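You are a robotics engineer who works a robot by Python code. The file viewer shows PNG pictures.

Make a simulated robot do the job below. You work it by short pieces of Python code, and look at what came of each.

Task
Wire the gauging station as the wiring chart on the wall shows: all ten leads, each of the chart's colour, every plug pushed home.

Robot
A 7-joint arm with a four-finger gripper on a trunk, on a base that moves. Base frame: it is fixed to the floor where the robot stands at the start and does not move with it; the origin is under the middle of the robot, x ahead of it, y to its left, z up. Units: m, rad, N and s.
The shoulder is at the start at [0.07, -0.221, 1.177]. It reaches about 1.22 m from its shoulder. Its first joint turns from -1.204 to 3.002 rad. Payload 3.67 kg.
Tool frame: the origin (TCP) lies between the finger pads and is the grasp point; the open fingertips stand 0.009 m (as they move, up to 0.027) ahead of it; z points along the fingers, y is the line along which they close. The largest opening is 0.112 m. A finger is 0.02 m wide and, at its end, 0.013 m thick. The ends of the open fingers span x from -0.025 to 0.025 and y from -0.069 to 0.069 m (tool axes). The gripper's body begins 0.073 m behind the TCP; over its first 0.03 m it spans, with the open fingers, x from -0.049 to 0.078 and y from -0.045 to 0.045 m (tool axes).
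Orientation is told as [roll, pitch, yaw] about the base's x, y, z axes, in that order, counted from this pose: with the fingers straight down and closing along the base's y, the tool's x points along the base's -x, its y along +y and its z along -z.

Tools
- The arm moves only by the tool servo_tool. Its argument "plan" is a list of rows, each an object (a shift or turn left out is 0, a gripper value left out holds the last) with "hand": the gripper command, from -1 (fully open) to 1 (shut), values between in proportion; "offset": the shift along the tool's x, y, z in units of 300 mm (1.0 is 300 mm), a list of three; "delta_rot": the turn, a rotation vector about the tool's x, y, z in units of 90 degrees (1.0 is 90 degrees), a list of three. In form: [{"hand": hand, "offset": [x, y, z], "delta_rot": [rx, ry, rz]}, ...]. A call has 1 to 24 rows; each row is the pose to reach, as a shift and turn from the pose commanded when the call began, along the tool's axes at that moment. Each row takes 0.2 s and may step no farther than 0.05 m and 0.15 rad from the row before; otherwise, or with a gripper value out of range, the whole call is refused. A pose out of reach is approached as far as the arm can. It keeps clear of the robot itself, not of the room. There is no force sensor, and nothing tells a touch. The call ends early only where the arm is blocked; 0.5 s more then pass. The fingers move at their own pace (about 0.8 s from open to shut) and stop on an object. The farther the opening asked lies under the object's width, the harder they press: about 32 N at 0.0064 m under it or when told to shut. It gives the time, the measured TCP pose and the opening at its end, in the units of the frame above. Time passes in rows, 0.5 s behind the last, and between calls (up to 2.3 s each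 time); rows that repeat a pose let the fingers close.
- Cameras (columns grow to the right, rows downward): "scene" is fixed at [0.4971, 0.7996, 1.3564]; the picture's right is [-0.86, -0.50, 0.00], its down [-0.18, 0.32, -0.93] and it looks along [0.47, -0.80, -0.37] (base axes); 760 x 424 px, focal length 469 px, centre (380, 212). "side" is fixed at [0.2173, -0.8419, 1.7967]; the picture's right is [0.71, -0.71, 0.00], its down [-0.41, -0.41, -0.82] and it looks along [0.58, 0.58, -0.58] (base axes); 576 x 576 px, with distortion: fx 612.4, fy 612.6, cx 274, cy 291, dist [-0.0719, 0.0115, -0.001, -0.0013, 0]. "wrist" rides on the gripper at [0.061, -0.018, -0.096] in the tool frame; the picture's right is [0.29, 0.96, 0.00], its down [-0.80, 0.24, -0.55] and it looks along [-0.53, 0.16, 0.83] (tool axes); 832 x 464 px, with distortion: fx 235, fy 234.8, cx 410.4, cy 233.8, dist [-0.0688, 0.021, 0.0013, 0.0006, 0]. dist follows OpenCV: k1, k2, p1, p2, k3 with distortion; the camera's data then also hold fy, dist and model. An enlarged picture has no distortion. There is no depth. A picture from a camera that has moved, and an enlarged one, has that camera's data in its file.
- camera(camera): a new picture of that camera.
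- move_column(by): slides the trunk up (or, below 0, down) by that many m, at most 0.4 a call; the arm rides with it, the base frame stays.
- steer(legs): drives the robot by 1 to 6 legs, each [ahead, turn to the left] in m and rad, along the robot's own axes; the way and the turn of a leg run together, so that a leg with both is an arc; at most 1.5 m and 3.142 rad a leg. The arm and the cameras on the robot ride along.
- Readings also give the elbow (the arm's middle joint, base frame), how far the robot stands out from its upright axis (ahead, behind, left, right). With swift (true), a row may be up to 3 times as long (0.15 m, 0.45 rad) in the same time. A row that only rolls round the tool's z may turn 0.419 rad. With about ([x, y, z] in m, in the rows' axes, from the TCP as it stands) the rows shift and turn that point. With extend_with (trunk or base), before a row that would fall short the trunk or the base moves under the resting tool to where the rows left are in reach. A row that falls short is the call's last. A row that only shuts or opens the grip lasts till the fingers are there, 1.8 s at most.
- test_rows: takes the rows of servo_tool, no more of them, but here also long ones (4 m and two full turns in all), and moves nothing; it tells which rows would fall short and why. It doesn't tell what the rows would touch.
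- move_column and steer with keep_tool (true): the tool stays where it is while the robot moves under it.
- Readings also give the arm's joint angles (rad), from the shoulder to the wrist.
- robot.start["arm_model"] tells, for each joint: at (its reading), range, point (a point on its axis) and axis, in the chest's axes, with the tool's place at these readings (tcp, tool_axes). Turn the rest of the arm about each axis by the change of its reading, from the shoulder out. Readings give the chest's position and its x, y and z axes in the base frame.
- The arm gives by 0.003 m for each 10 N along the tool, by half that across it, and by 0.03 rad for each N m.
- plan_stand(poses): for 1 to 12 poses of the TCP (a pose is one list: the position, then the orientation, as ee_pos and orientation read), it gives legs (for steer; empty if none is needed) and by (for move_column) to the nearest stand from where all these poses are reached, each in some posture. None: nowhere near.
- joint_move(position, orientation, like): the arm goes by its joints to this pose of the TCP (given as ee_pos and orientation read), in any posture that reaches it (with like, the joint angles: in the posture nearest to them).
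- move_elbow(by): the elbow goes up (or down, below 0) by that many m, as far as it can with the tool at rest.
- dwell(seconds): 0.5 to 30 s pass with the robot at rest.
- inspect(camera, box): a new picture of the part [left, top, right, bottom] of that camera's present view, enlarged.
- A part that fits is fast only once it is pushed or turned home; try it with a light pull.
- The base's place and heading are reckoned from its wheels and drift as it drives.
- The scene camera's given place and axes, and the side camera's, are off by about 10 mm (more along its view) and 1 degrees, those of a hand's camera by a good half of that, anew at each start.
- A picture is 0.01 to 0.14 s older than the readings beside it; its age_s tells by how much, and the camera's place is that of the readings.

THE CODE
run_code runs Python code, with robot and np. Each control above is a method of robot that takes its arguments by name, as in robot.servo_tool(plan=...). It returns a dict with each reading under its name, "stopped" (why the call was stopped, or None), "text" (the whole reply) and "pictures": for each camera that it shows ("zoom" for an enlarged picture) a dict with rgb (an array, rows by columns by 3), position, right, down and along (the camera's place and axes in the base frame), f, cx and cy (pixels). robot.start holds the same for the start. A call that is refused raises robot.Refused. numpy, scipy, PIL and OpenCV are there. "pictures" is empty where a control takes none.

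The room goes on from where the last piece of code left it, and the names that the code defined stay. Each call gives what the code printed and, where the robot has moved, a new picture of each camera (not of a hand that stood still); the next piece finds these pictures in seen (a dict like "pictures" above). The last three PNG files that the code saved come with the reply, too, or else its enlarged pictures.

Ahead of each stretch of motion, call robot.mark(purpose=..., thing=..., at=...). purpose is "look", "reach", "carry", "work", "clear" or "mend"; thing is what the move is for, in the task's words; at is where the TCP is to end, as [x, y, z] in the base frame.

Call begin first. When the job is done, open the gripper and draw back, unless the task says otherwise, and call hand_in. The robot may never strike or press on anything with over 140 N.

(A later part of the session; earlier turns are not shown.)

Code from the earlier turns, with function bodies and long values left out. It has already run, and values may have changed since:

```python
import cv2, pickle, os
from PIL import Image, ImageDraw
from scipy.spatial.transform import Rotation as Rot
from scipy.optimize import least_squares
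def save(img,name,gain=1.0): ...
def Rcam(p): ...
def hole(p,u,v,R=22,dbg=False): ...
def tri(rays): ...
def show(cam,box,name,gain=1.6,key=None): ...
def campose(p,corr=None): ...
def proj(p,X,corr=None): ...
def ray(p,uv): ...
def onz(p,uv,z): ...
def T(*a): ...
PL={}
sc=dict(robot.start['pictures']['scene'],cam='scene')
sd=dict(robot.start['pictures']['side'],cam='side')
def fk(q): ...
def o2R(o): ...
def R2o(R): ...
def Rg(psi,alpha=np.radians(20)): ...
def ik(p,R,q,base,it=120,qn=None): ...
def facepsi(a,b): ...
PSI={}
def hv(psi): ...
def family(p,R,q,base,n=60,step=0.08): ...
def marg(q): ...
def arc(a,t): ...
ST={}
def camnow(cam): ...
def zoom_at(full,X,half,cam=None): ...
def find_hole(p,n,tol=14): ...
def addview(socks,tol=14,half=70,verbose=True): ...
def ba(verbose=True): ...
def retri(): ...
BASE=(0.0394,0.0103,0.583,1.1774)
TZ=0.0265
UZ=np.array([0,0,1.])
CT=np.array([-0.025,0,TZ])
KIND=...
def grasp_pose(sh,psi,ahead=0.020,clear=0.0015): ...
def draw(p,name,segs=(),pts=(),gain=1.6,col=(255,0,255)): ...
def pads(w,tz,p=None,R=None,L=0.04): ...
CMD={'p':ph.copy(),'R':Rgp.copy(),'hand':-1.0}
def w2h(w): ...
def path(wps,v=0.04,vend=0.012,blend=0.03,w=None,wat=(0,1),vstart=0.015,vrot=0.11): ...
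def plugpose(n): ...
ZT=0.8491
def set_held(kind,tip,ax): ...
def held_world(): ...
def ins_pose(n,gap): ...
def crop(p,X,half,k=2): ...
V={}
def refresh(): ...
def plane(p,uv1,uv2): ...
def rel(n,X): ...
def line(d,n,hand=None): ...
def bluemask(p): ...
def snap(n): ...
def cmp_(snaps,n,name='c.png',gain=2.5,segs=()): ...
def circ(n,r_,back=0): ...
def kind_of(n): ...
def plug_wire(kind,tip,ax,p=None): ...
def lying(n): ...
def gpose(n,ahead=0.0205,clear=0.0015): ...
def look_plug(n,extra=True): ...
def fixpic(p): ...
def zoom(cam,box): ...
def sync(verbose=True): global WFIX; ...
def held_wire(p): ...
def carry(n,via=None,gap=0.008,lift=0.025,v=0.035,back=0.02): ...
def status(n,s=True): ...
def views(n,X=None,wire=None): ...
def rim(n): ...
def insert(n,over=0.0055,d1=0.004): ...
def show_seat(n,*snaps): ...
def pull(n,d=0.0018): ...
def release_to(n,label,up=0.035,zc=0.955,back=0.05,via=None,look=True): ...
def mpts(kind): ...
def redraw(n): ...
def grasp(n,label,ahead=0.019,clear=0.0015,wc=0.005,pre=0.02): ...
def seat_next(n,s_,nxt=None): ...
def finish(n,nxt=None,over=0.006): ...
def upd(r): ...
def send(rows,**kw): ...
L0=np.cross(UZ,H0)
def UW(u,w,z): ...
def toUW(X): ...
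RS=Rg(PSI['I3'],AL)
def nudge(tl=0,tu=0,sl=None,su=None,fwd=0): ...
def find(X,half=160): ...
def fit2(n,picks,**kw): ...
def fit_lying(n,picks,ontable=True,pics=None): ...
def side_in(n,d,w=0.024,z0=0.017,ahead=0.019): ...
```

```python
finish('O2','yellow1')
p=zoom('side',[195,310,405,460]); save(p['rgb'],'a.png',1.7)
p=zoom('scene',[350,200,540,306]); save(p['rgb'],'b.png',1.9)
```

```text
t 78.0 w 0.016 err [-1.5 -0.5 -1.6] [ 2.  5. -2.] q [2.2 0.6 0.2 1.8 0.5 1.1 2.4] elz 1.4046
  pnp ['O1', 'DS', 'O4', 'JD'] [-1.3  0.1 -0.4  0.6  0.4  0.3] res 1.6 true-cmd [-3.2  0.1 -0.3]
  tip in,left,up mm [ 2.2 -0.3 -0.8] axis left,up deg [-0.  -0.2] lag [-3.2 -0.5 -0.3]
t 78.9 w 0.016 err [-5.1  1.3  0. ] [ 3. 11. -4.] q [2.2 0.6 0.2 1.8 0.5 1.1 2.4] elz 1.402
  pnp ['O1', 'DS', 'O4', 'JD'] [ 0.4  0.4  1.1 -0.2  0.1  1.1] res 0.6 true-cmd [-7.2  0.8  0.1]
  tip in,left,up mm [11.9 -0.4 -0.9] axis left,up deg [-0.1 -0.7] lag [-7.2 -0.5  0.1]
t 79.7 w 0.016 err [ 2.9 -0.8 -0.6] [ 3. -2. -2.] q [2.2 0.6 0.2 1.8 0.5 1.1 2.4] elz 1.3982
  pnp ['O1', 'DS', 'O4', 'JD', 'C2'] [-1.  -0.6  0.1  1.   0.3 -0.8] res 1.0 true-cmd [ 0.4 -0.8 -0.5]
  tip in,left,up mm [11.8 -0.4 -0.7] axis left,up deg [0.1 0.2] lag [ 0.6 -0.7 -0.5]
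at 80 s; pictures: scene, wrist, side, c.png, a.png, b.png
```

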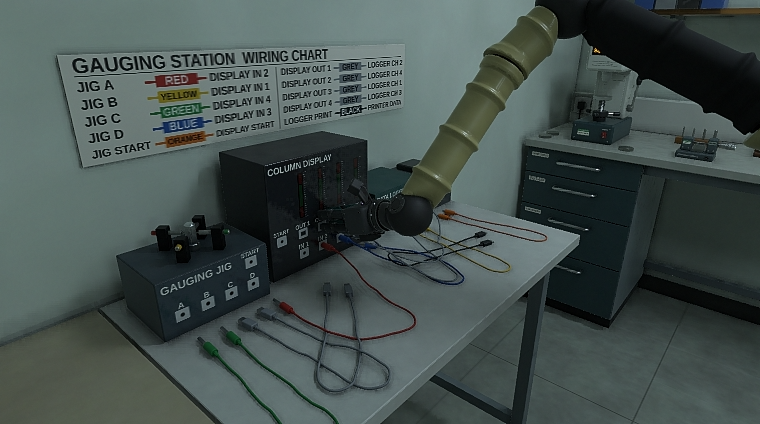

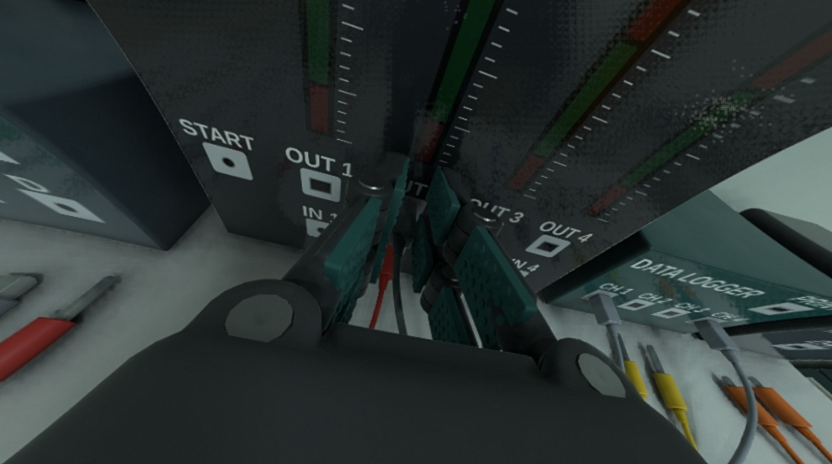

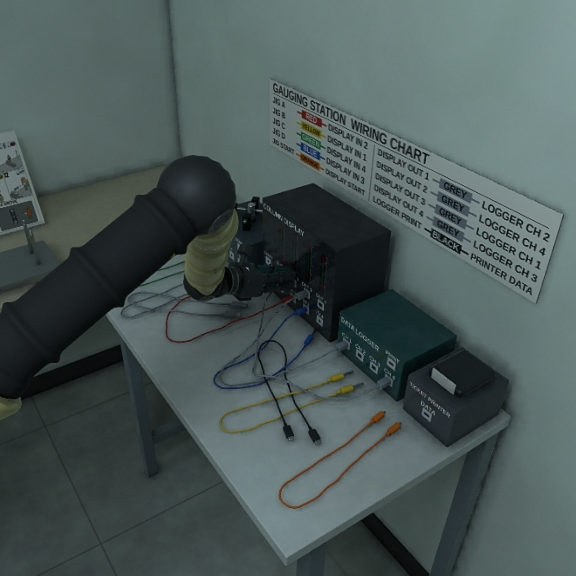

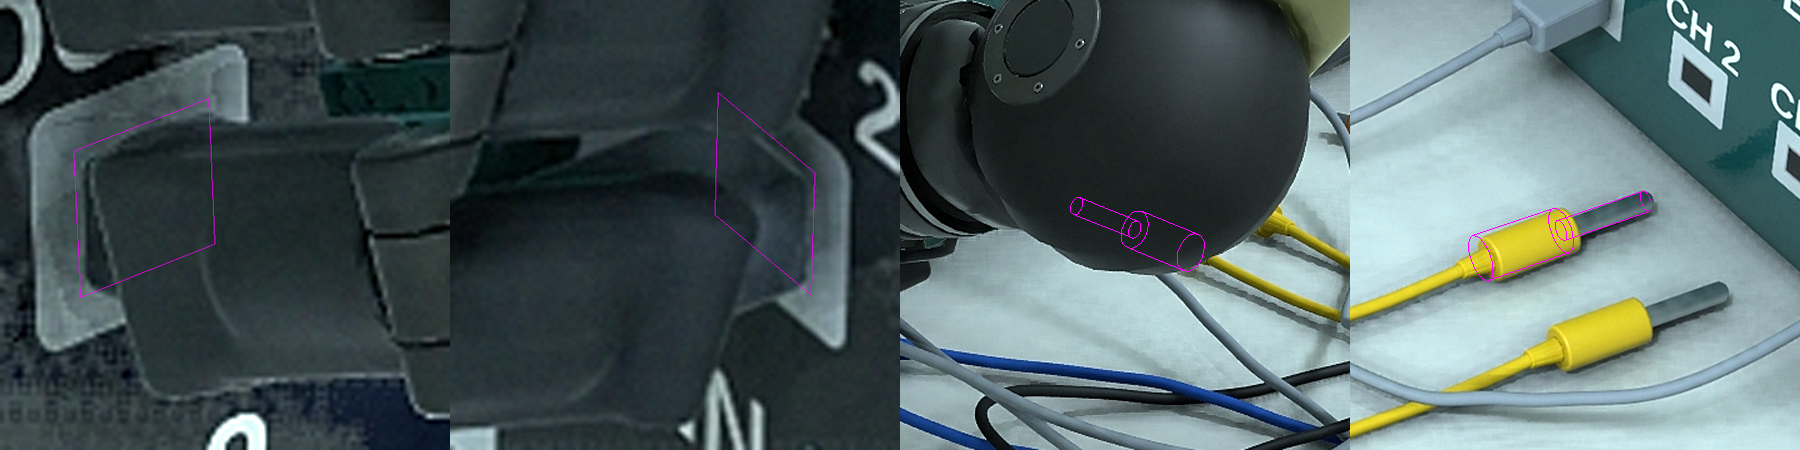

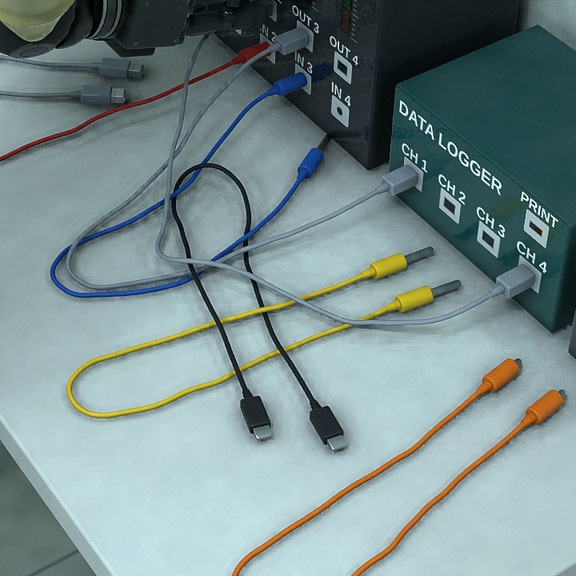

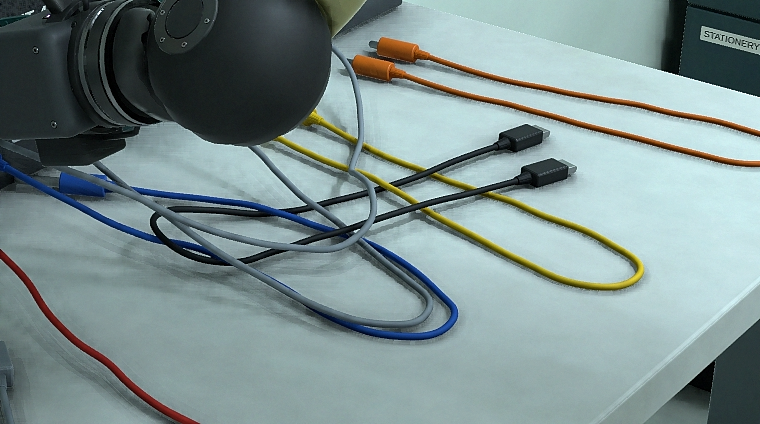

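```python
p=zoom('side',[225,335,321,431]); save(cv2.resize(p['rgb'],None,fx=1.5,fy=1.5,interpolation=cv2.INTER_CUBIC),'a.png',1.8)
p=zoom('scene',[372,225,499,296]); save(cv2.resize(p['rgb'],None,fx=1.5,fy=1.5,interpolation=cv2.INTER_CUBIC),'b.png',2)
def trace(p,uv): 
    X=np.array([onz(p,a,ZT+0.003) for a in uv]); return np.linalg.norm(np.diff(X,axis=0),axis=1).sum(),np.array([toUW(x)[:2] for x in X])
print('orange',trace(sd,[(372,423),(345,446),(315,464),(290,479),(281,490),(281,501),(290,507),(303,505),(322,494),(340,474),(362,454),(386,436)])[0])
print('black',trace(sd,[(310,427),(296,402),(281,374),(270,357),(258,352),(248,355),(244,364),(251,377),(266,401),(279,418),(288,432)])[0])
print('blue',trace(sd,[(280,340),(256,357),(225,371),(203,381),(193,392),(196,400),(207,400),(227,393),(251,376),(292,349)])[0])
for n in['black1','black2','orange1','orange2']: print(n,toUW(PL[n][0]),toUW(PL[n][1]))
print('table',toUW(onz(sd,(284,558),ZT)),toUW(onz(sd,(87,281),ZT)),toUW(onz(sd,(510,413),ZT)))
find(np.mean([PL['black1'][0],PL['black2'][1]],0),half=200)
```

```text
orange 0.559613975888814
black 0.5458975202074925
blue 0.5642918742814373
black1 [-0.176   0.2084  0.8541] [-0.1299  0.1974  0.8566]
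black2 [-0.1631  0.2488  0.8548] [-0.1158  0.2419  0.8562]
orange1 [-0.1836  0.0408  0.8564] [-0.1897  0.0882  0.8569]
orange2 [-0.2253  0.0345  0.8562] [-0.2313  0.0821  0.8575]
table [-0.3363  0.4012  0.8491] [0.6361 0.3947 0.8491] [-0.3297 -0.1837  0.8491]
at 80 s; pictures: a.png, b.png, c.png
```

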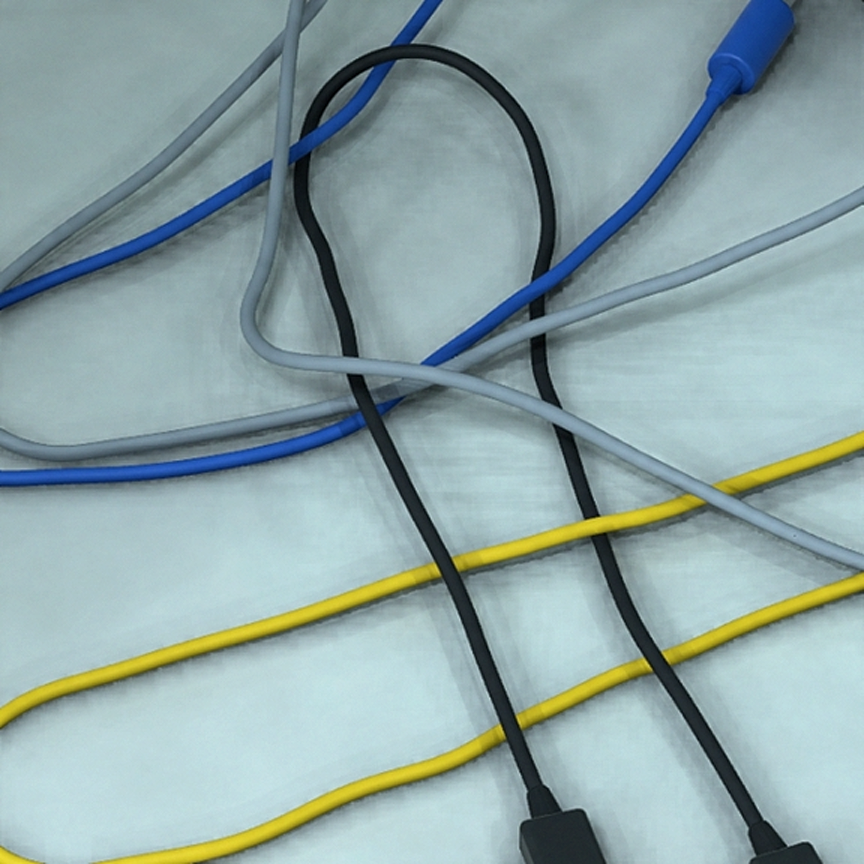

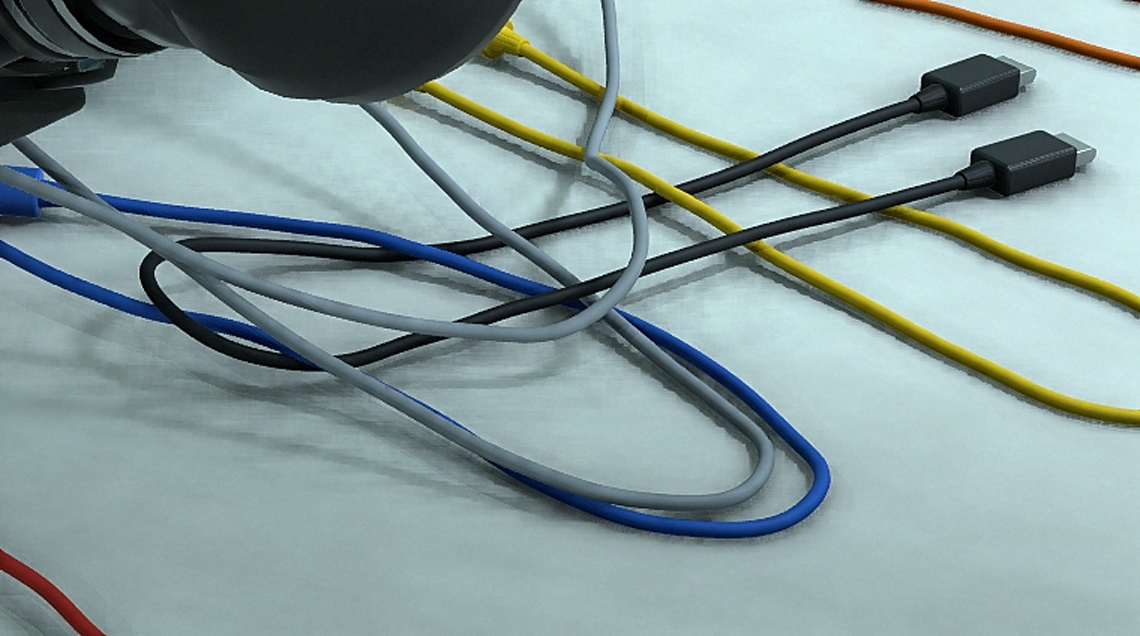

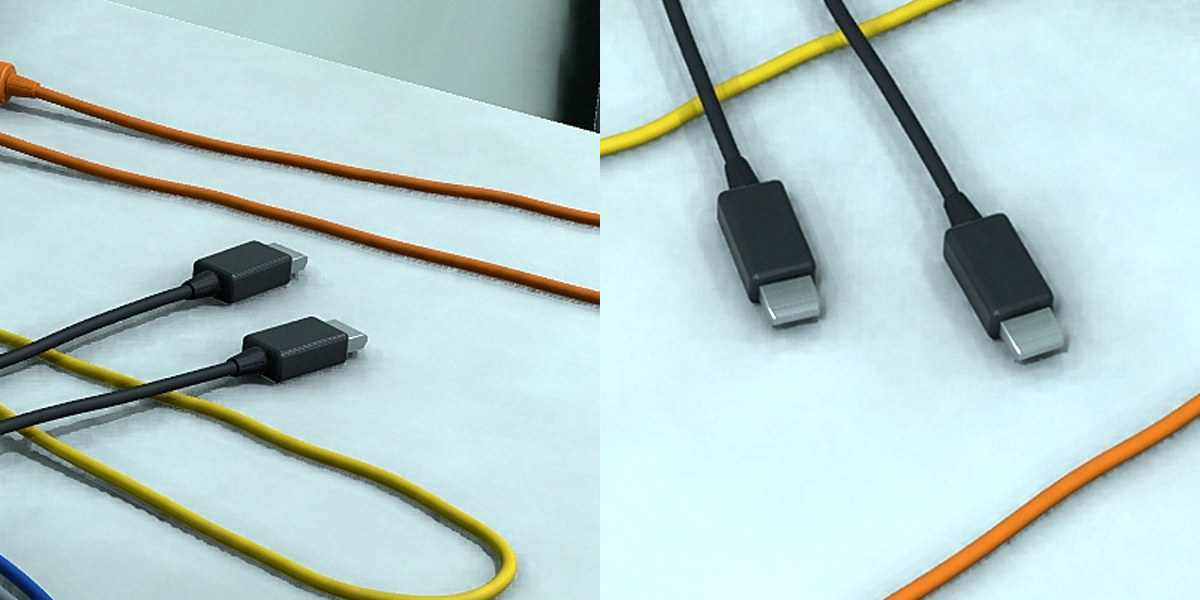

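```python
pa=zoom('side',[225,335,321,431]); pb=zoom('scene',[372,225,499,296])
def dens(uv,k=1.0,n=20):
    uv=np.array(uv,float)/k; return np.concatenate([np.linspace(uv[i],uv[i+1],n,endpoint=False) for i in range(len(uv)-1)]+[uv[-1:]])
def curve(pa,ua,pb,ub,ka=1.0,kb=1.0):
    B=[ray(pb,x) for x in dens(ub,kb)]; out=[]
    for x in np.array(ua,float)/ka:
        o,d=ray(pa,x); best=[]
        for ob,db in B:
            X=tri([(o,d),(ob,db)]); e=np.linalg.norm(np.cross(X-o,d))
            if ZT-0.003<X[2]<ZT+0.11: best.append((e,X))
        if best:
            e,X=min(best,key=lambda a:a[0]); q=toUW(X); out.append([q[0],q[1],X[2]-ZT,e])
    return (np.array(out)*1000).round(0)
print('black inner',curve(pa,[(565,430),(540,350),(543,260),(546,200),(525,130),(480,75),(415,50)],pb,[(700,187),(600,217),(500,242),(400,255),(300,250),(220,243),(175,248),(150,265)],1.5,1.5))
print('black outer',curve(pa,[(350,70),(310,125),(303,200),(335,290),(365,400)],pb,[(150,265),(150,290),(180,320),(230,350),(300,365),(370,355),(450,330),(560,297),(640,268)],1.5,1.5))
print('B1',curve(pa,[(430,0),(380,75),(335,125),(230,190),(100,255)],pb,[(0,245),(60,280),(130,310),(220,325),(290,352),(400,400),(500,467)],1.5,1.5))
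print('B2',curve(pa,[(715,100),(650,190),(560,275),(470,335),(400,400)],pb,[(45,202),(130,207),(250,218),(370,237),(460,265),(560,298),(630,325)],1.5,1.5))
print('R1',curve(pa,[(320,5),(240,85),(160,165),(60,235)],pb,[(20,145),(100,200),(170,255),(240,305),(340,368),(450,432),(550,475)],1.5,1.5))
print('M',curve(pa,[(297,5),(285,100),(272,220),(248,310),(300,362),(420,372),(560,415),(700,490)],pb,[(0,175),(100,215),(190,262),(290,300),(400,325),(520,336),(590,318),(635,265),(635,205),(595,155),(610,80)],1.5,1.5))
print('R2',curve(pa,[(860,197),(760,243),(660,282),(540,328),(440,378)],pb,[(370,105),(420,165),(480,220),(560,275),(610,320)],1.5,1.5))
save(np.zeros((8,8,3)),'a.png')
```

```text
black inner [[  5. 159.   2.   0.]
 [ 31. 149.   3.   0.]
 [ 56. 131.   5.   0.]
 [ 72. 119.   9.   0.]
 [ 91. 113.  15.   0.]
 [114. 112.  17.   0.]
 [119. 128.  30.   0.]]
black outer [[134. 139.  18.   0.]
 [127. 156.  12.   0.]
 [107. 171.   8.   0.]
 [ 73. 183.   8.   0.]
 [ 32. 200.  12.   0.]]
B1 [[143. 108.  21.   0.]
 [130. 132.  15.   0.]
 [122. 151.  13.   0.]
 [118. 186.  10.   0.]
 [120. 224.   5.   0.]]
B2 [[ 83.  57.   6.   0.]
 [ 62.  93.   7.   0.]
 [ 47. 132.   7.   0.]
 [ 43. 162.   6.   0.]
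 [ 35. 188.   3.   0.]]
R1 [[140. 145.  38.   0.]
 [135. 172.  27.   0.]
 [129. 200.  17.   0.]
 [126. 232.  11.   0.]]
M [[141. 151.  40.   0.]
 [122. 166.  28.   0.]
 [ 57. 211.  58.   0.]
 [ 72. 209.  16.   0.]
 [ 55. 205.   9.   0.]
 [ 17. 194.  30.   0.]
 [ -7. 169.  23.   0.]
 [-38. 149.  12.   0.]]
R2 [[ -0.  84.  28.  16.]
 [  9. 100.  27.   4.]
 [ 18. 121.  22.   0.]
 [ 28. 151.  15.   0.]
 [ 31. 179.   9.   0.]]
at 80 s; pictures: a.png
```

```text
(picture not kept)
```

```python
def totest(rows):
    p0,R0_=CMD['p'],CMD['R']
    return [{'hand':float(h),'offset':(R0_.T@(p-p0)/0.3).tolist(),'delta_rot':(Rot.from_matrix(R0_.T@R).as_rotvec()/(np.pi/2)).tolist()} for p,R,h in rows]
def follow(rows,q=None):
    q=np.array(ST['joint angles'] if q is None else q); out=[]
    for p,R,h in rows:
        q,e,el=ik(p,R,q,BASE); out.append((marg(q),e,el[2]))
    return q.round(2),np.min(out,0).round(2),np.max(out,0)[1].round(4)
psiB=PSI['I3']+np.radians(90+8); RB=Rg(psiB,np.radians(45))
CB=UW(0.087,0.1135,ZT+0.005); pB=CB-RB@CT
hh=hv(PSI['O2']); p1=CMD['p']-0.035*hh+0.018*UZ
h0=CMD['hand']; CMD['hand']=w2h(0.026)
rows=path([(p1,CMD['R']),(UW(0.20,0.13,1.0),CMD['R']),(pB+0.085*UZ-0.015*L0,RB),(pB+0.04*UZ,RB)],v=0.04,vend=0.01,blend=0.025,vrot=0.14); CMD['hand']=h0
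print(len(rows),follow(rows)); lift=[(UW(0.42,0.19,1.27),RB,1)]
print(robot.test_rows(plan=totest(rows[::2]+[(pB,RB,1)]+lift+[(UW(-0.14,0.2,1.28),RB,1),(UW(-0.05,0.39,0.89),RB,1)]))['text'])
robot.mark(purpose='clear',thing='grey lead',at=p1.tolist())
send([(CMD['p'],CMD['R'],w2h(0.026))]+rows[:2])
robot.mark(purpose='reach',thing='black lead',at=pB.tolist())
send(rows[2:])
def tiles(X,hw=90,hs=150,segs=(),pts=(),name='v.png'):
    f=sync(); V['w']=crop(zoom_at(f,X,hw),X,225,600/450); V['s']=crop(zoom_at(sc,X,64),X,hs,300/hs); V['d']=crop(zoom_at(sd,X,48),X,hs,300/hs)
    out=Image.new('RGB',(1800,600))
    for i,k in enumerate('wsd'): out.paste(draw(V[k],None,segs=segs,pts=pts,gain=2),(600*i,0))
    out.save(name)
tiles(UW(0.09,0.113,ZT+0.015),hw=120,hs=200,segs=pads(0.026,TZ,pB,RB,L=0.02)[::2])
```

```text
21 (array([ 2.49,  1.27,  0.21,  1.55, -0.4 , -0.8 ,  1.7 ]), array([0.11, 0.  , 1.28]), np.float64(0.0001))
every row is in reach
t 81.2 w 0.0261 err [1.4 1.  0.9] [ 4. -1. -2.] q [2.3 0.6 0.2 1.9 0.5 1.2 2.4] elz 1.4223
t 86.2 w 0.0261 err [ 0.7 -1.1  0.5] [ 4. -2. -0.] q [ 2.5  1.3  0.2  1.6 -0.4 -0.8  1.7] elz 1.2896
  pnp ['O4', 'I4', 'O1', 'I1'] [-0.1  0.   1.1  0.7 -0.6  0.3] res 1.5 true-cmd [ 0.6 -0.6  1.2]
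at 86 s; pictures: scene, wrist, side, v.png
```

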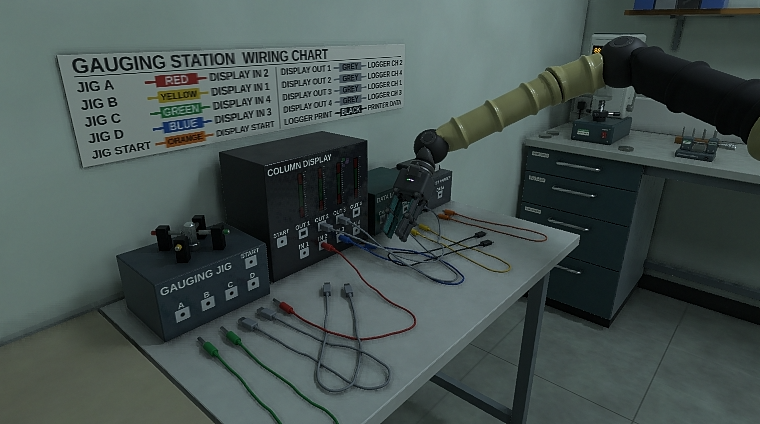

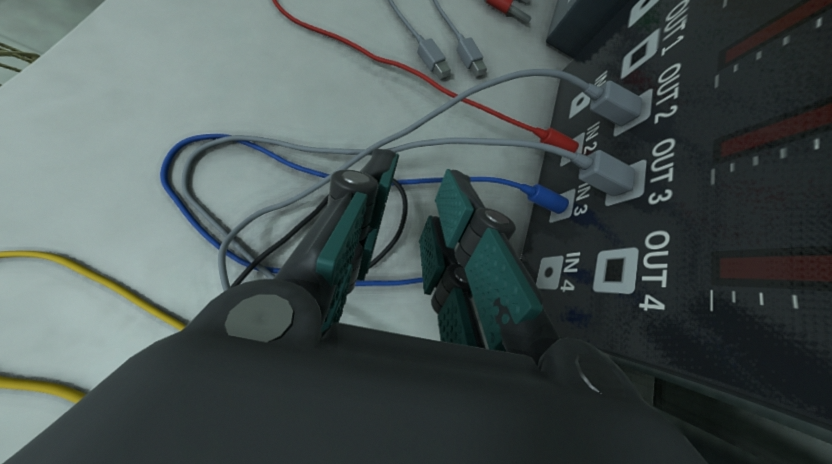

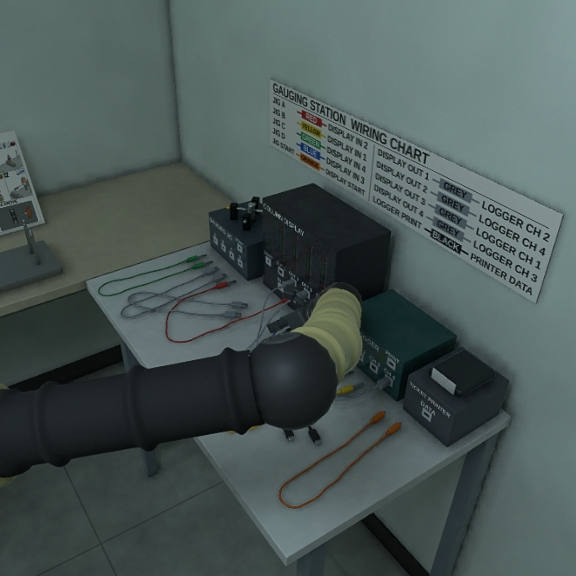

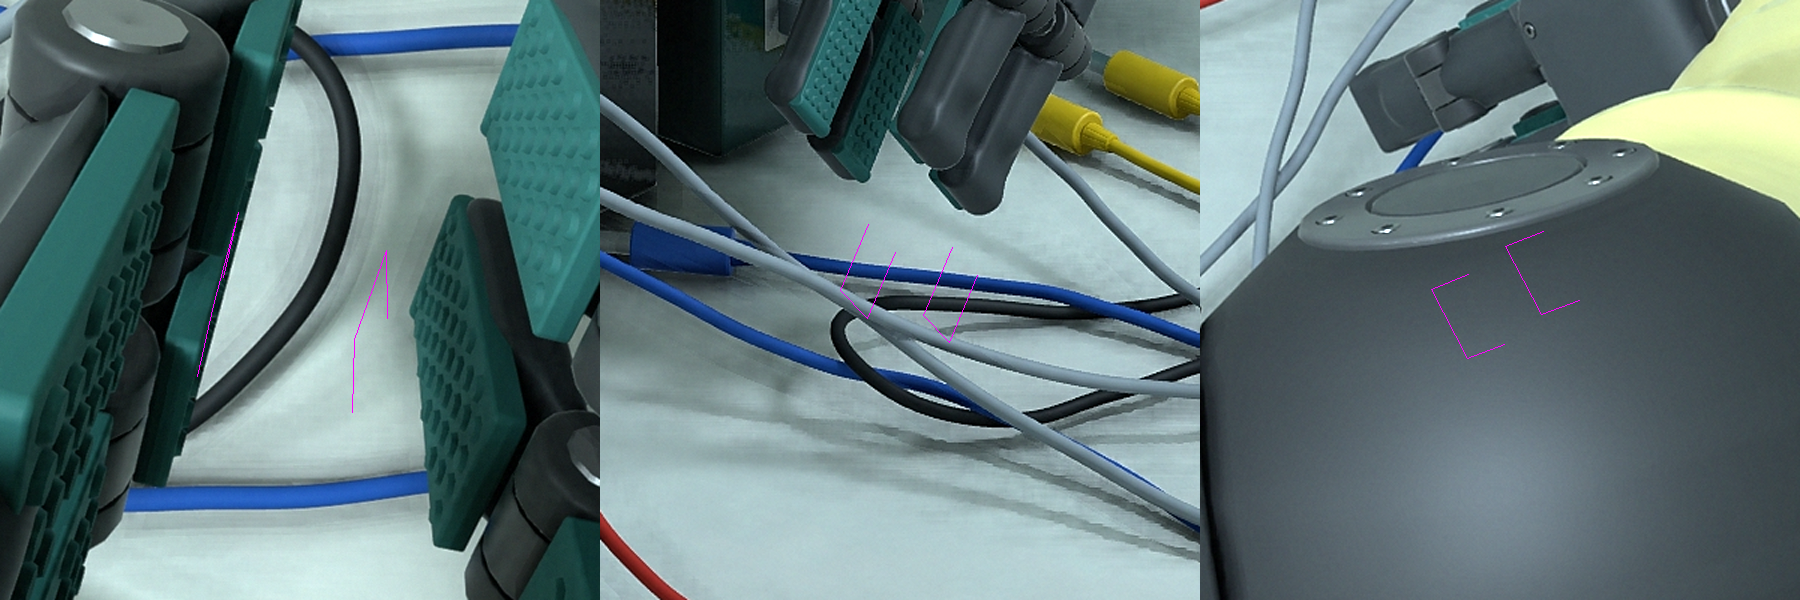

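```python
send(path([(pB,RB)],v=0.015,vend=0.006)+[(pB,RB,1.0)])
print('width',ST['width'])
assert 0.0015<ST['width']<0.007
robot.mark(purpose='work',thing='black lead',at=UW(0.19,0.14,1.05).tolist())
send(path([(pB+0.07*UZ+0.005*L0,RB),(UW(0.17,0.14,1.035),RB)],v=0.02,vend=0.01))
def wide():
    p=zoom('scene',[290,150,540,310]); save(p['rgb'],'a.png',1.9)
wide()
```

```text
t 88.8 w 0.0029 err [-0.5  0.9 -1. ] [ 6. -1. -1.] q [ 2.4  1.3  0.2  1.5 -0.4 -0.7  1.6] elz 1.2733
width 0.0029
t 92.2 w 0.0029 err [ 0.  -1.4 -1.1] [ 4. -1. -1.] q [ 2.6  1.1  0.2  1.6 -0.4 -0.8  1.9] elz 1.3573
at 92 s; pictures: scene, wrist, side, a.png
```

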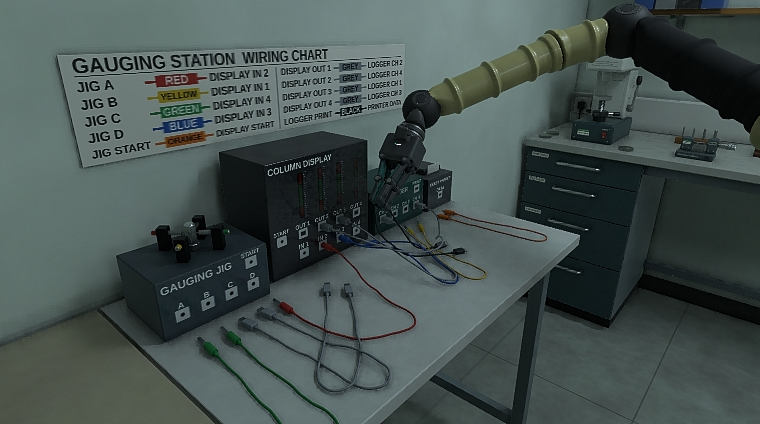

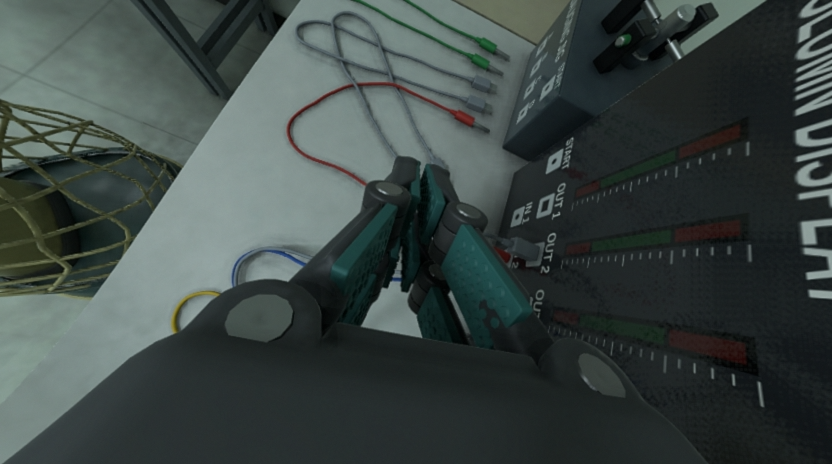

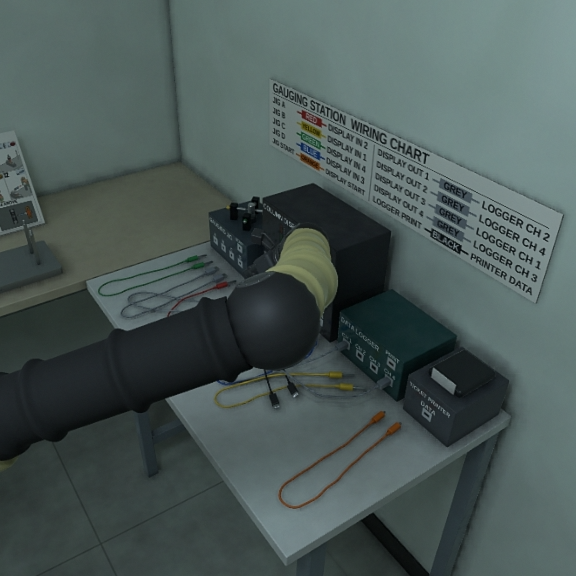

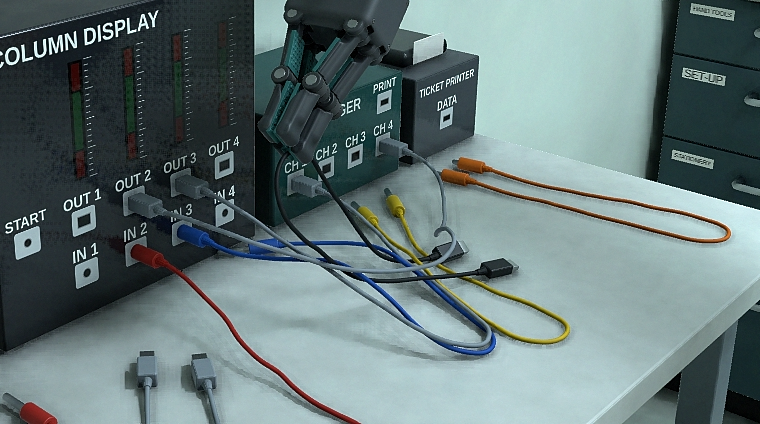

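```python
robot.mark(purpose='work',thing='black lead',at=UW(0.26,0.16,1.14).tolist())
send(path([(UW(0.26,0.16,1.14),RB)],v=0.018,vend=0.01)); wide()
```

```text
t 95.4 w 0.0029 err [-0.3 -0.3  0.5] [ 4. -1. -1.] q [ 2.6  0.9  0.3  1.6 -0.3 -0.8  2. ] elz 1.4256
at 95 s; pictures: scene, wrist, side, a.png
```

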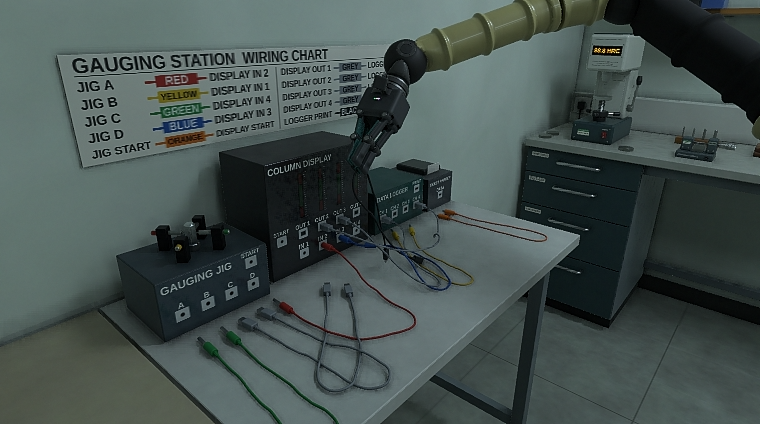

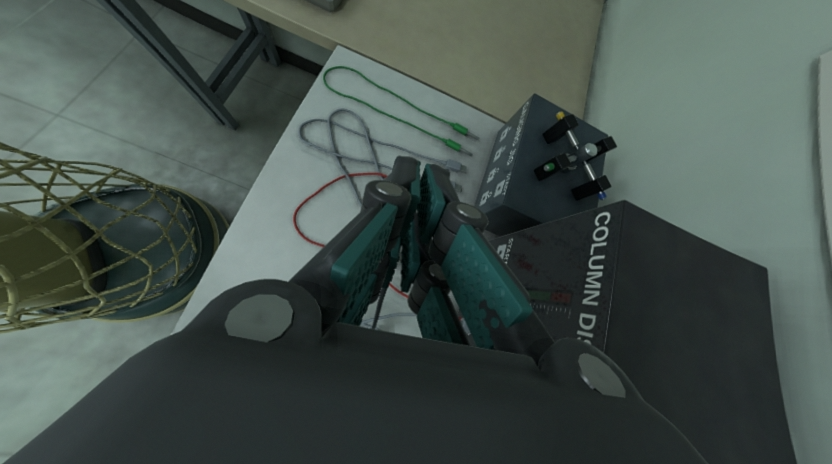

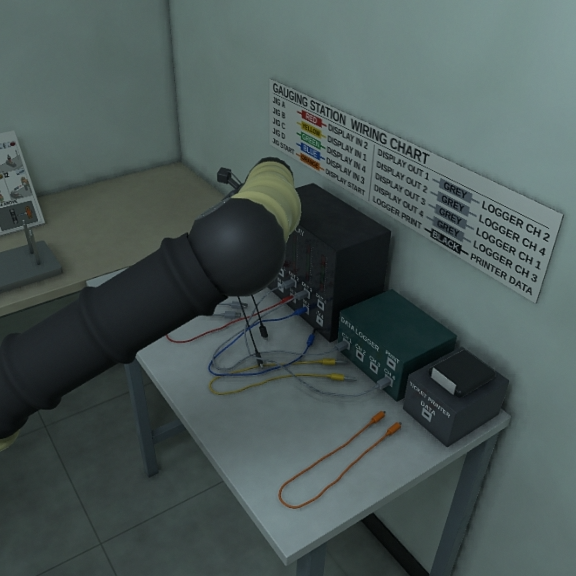

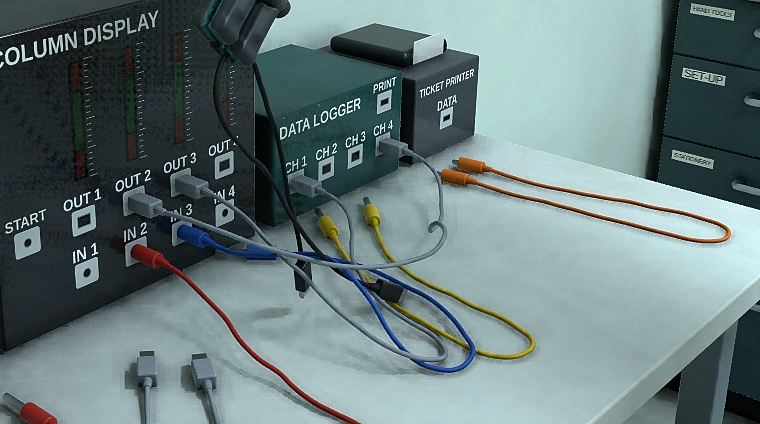

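```python
robot.mark(purpose='work',thing='black lead',at=UW(0.22,0.19,1.32).tolist())
send(path([(UW(0.27,0.17,1.22),RB),(UW(0.22,0.19,1.32),RB)],v=0.02,vend=0.01)); wide()
```

```text
t 98.0 w 0.0029 err [-0.3 -0.4  0.3] [ 3. -1.  0.] q [ 2.9  0.9  0.2  1.6 -0.3 -1.   2.1] elz 1.4875
at 99 s; pictures: scene, wrist, side, a.png
```

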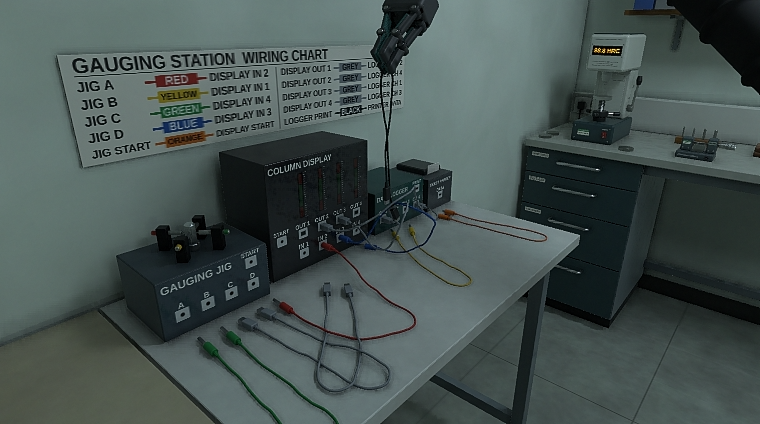

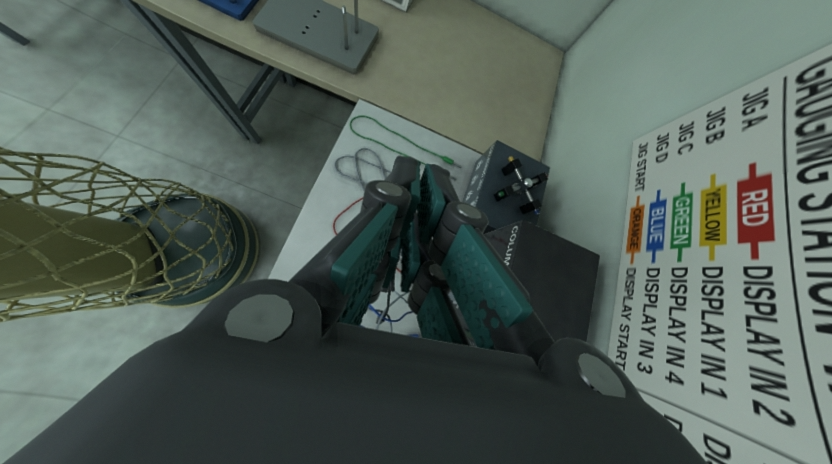

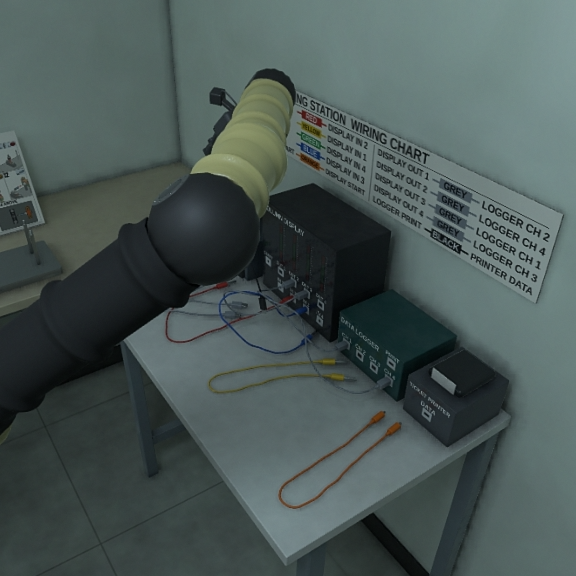

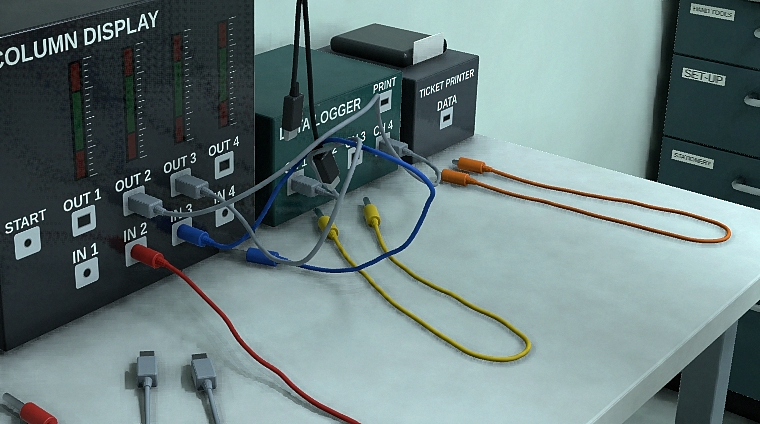

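```python
pb=zoom('scene',[340,160,467,250]); save(cv2.resize(pb['rgb'],None,fx=1.5,fy=1.5,interpolation=cv2.INTER_CUBIC),'b.png',2.2)
pa=zoom('side',[212,270,322,380]); save(cv2.resize(pa['rgb'],None,fx=1.5,fy=1.5,interpolation=cv2.INTER_CUBIC),'a.png',2)
pw=zoom('wrist',[330,250,470,345]); save(pw['rgb'],'c.png',2)
```

```text
at 102 s; pictures: b.png, a.png, c.png
```

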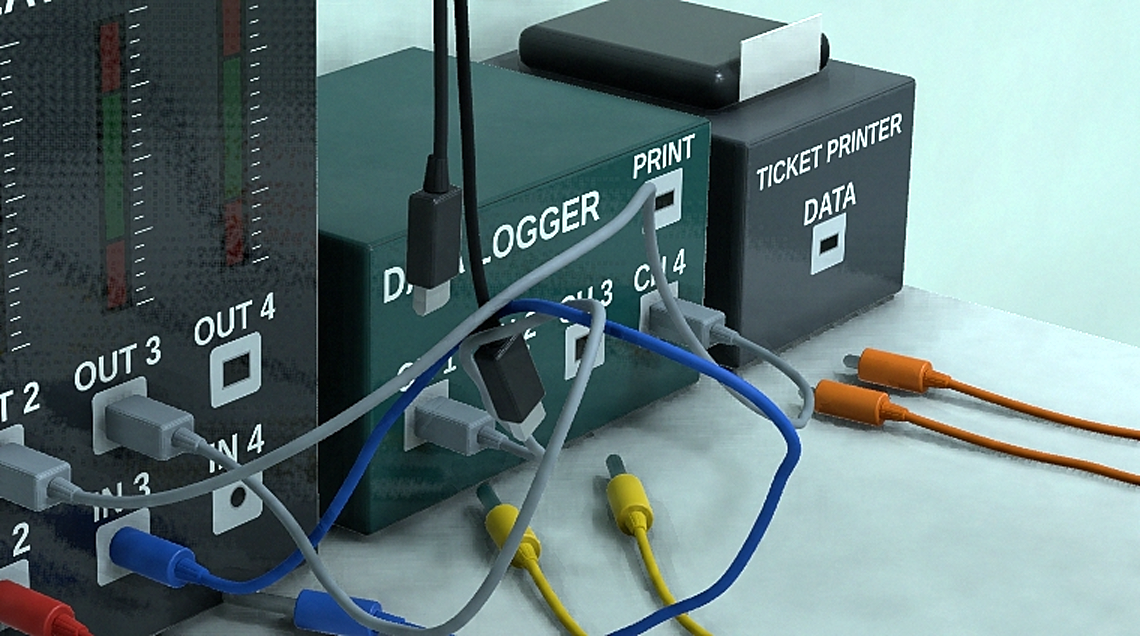

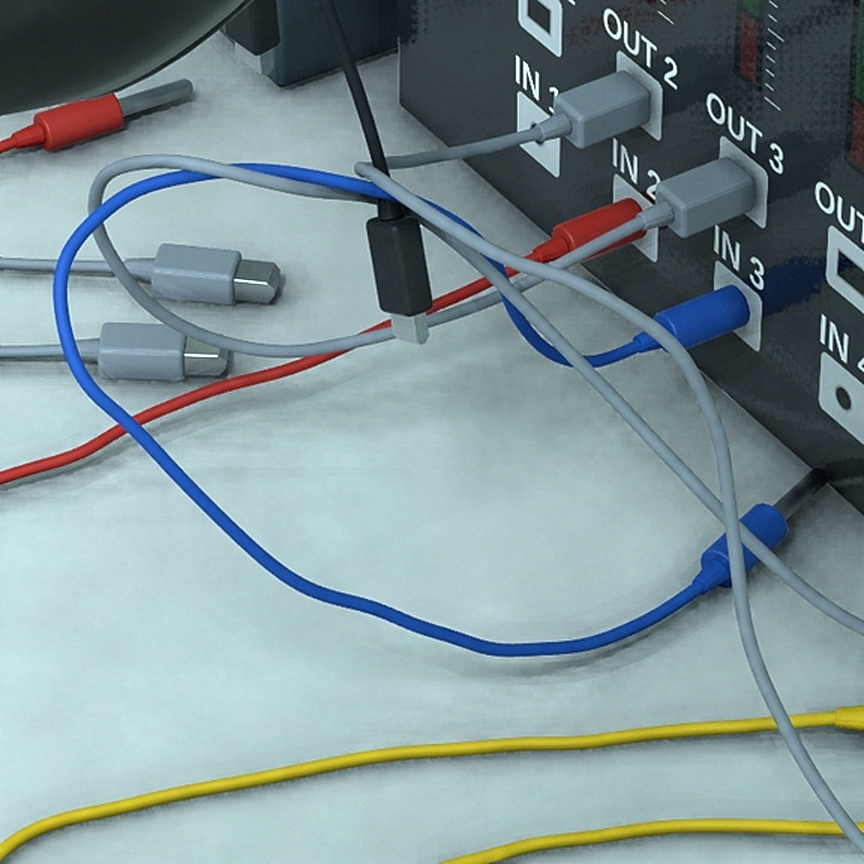

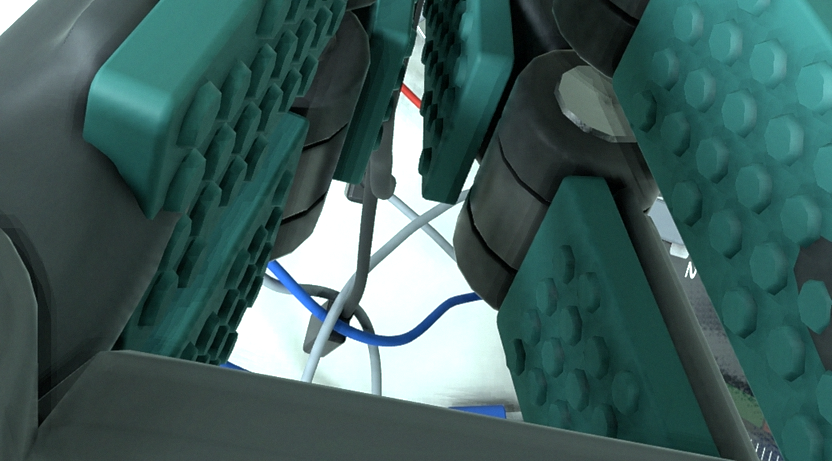

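```python
PIN=np.array([-0.018,0,0.020])   # pinch point, tool frame
def at_pin(X,psi,al): R=Rg(psi,al); return X-R@PIN,R
X0=CMD['p']+CMD['R']@PIN; print(toUW(X0))
wp=[at_pin(X0+(0.01*UZ-0.02*L0)*s_,psiB-np.radians(100)*s_,np.radians(45)) for s_ in(0.25,0.5,0.75,1)]
rows=path(wp,v=0.03,vend=0.015,blend=0.005,vrot=0.13); print(len(rows),follow(rows),robot.test_rows(plan=totest(rows))['text'])
robot.mark(purpose='work',thing='black lead',at=wp[-1][0].tolist())
send(rows); wide()
```

```text
[0.2214 0.1902 1.2931]
16 (array([ 2.65, -0.39, -0.78,  1.85,  0.77, -0.52,  2.99]), array([0.01, 0.  , 1.46]), np.float64(0.0842)) would fall short: row 13, 14, 15, 16 (row 13: the arm would meet the robot's body; short by 0.001 m and 0.105 rad; another posture of the arm reaches the last pose; with extend_with the robot looks for a place from which the rows are in reach)
t 107.5 w 0.0023 err [ 0.7  1.5 -0.8] [  0.  -4. 216.] q [ 2.8 -0.3 -0.6  1.9  0.6 -0.4  2.9] elz 1.6478
!! time: 107.5
ee_pos: [0.9243, 0.0352, 1.3292]
orientation: [-0.001, 0.789, 3.139]
width: 0.0023
joint angles: [2.82, -0.258, -0.571, 1.876, 0.606, -0.374, 2.904]
elbow: [0.3177, 0.066, 1.6478]
out of reach, approached as far as the arm can: row 14 (row 14: the arm would meet the robot's body; short by 0.001 m and 0.087 rad)
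joints allow a turn about the tool's z of: [0.0, -6.283]
trunk travel left (down, up): [-0.625, 0.215]
robot x, y, heading: [0.0372, 0.0096, 0.583]
stands out: [0.79, 0.28, 0.3, 0.499]
chest position: [0.0389, 0.0107, 1.177]
chest axes: [[0.8349, 0.5504, -0.0001], [-0.5504, 0.8349, 0.0003], [0.0003, -0.0002, 1.0]]
Traceback (most recent call last):
  File "code56", line 8, in <module>
    send(rows); wide()
    ~~~~^^^^^^
  File "code37", line 26, in send
    print('!!',r['text']); raise RuntimeError('stopped or short')
                           ^^^^^^^^^^^^^^^^^^^^^^^^^^^^^^^^^^^^^^
RuntimeError: stopped or short
at 108 s; pictures: scene, wrist, side
```

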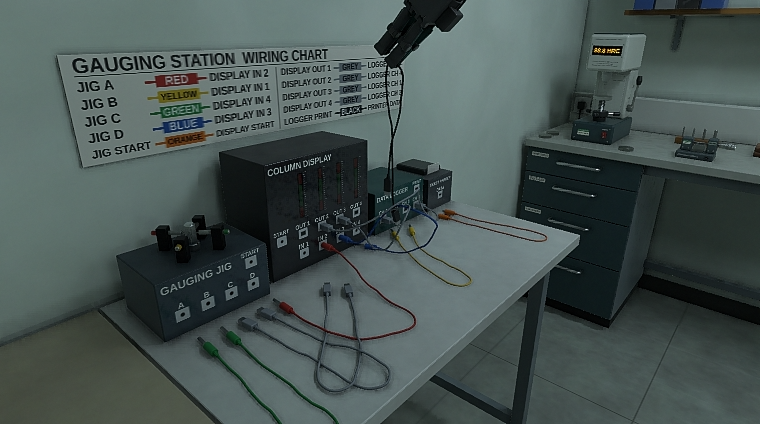

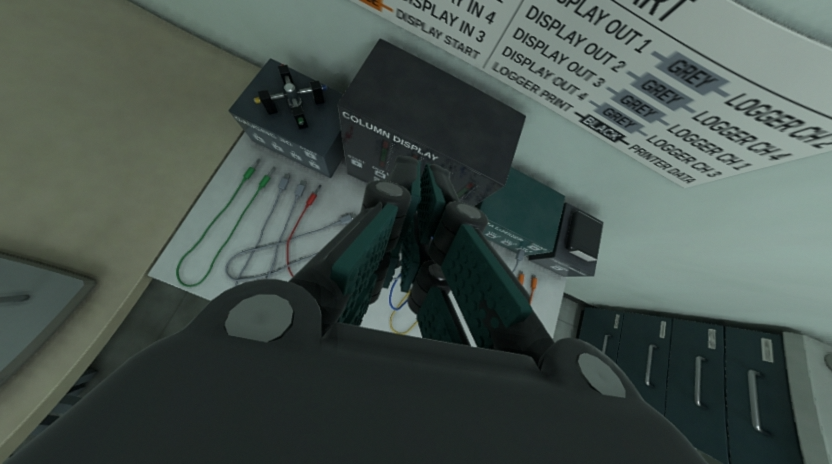

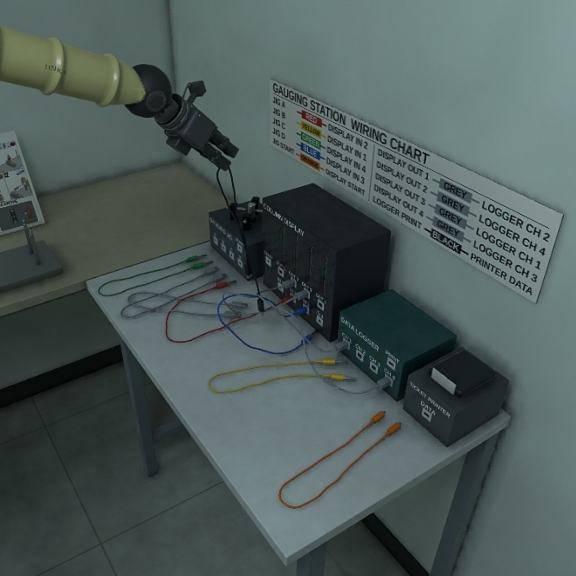

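```python
def recmd():
    sync(); CMD.update(p=ST['p']+np.array([0.0012,0,-0.0005]),R=ST['R'].copy())
def safe(rows):
    t=robot.test_rows(plan=totest(rows[::max(1,int(np.ceil(len(rows)/23)))]+rows[-1:]))['text']
    if 'every row is in reach' not in t: raise RuntimeError(t)
    return rows
recmd()
pb=zoom('scene',[340,160,467,250]); save(cv2.resize(pb['rgb'],None,fx=1.5,fy=1.5,interpolation=cv2.INTER_CUBIC),'b.png',2.2)
pa=zoom('side',[212,270,322,380]); save(cv2.resize(pa['rgb'],None,fx=1.5,fy=1.5,interpolation=cv2.INTER_CUBIC),'a.png',2)
```

```text
pnp ['O1', 'DS', 'JS', 'JD', 'JC'] [-0.8 -0.1 -0.2 -0.2  0.5  0.3] res 0.7 true-cmd [-0.5  0.5 -1.8]
at 109 s; pictures: b.png, a.png
```

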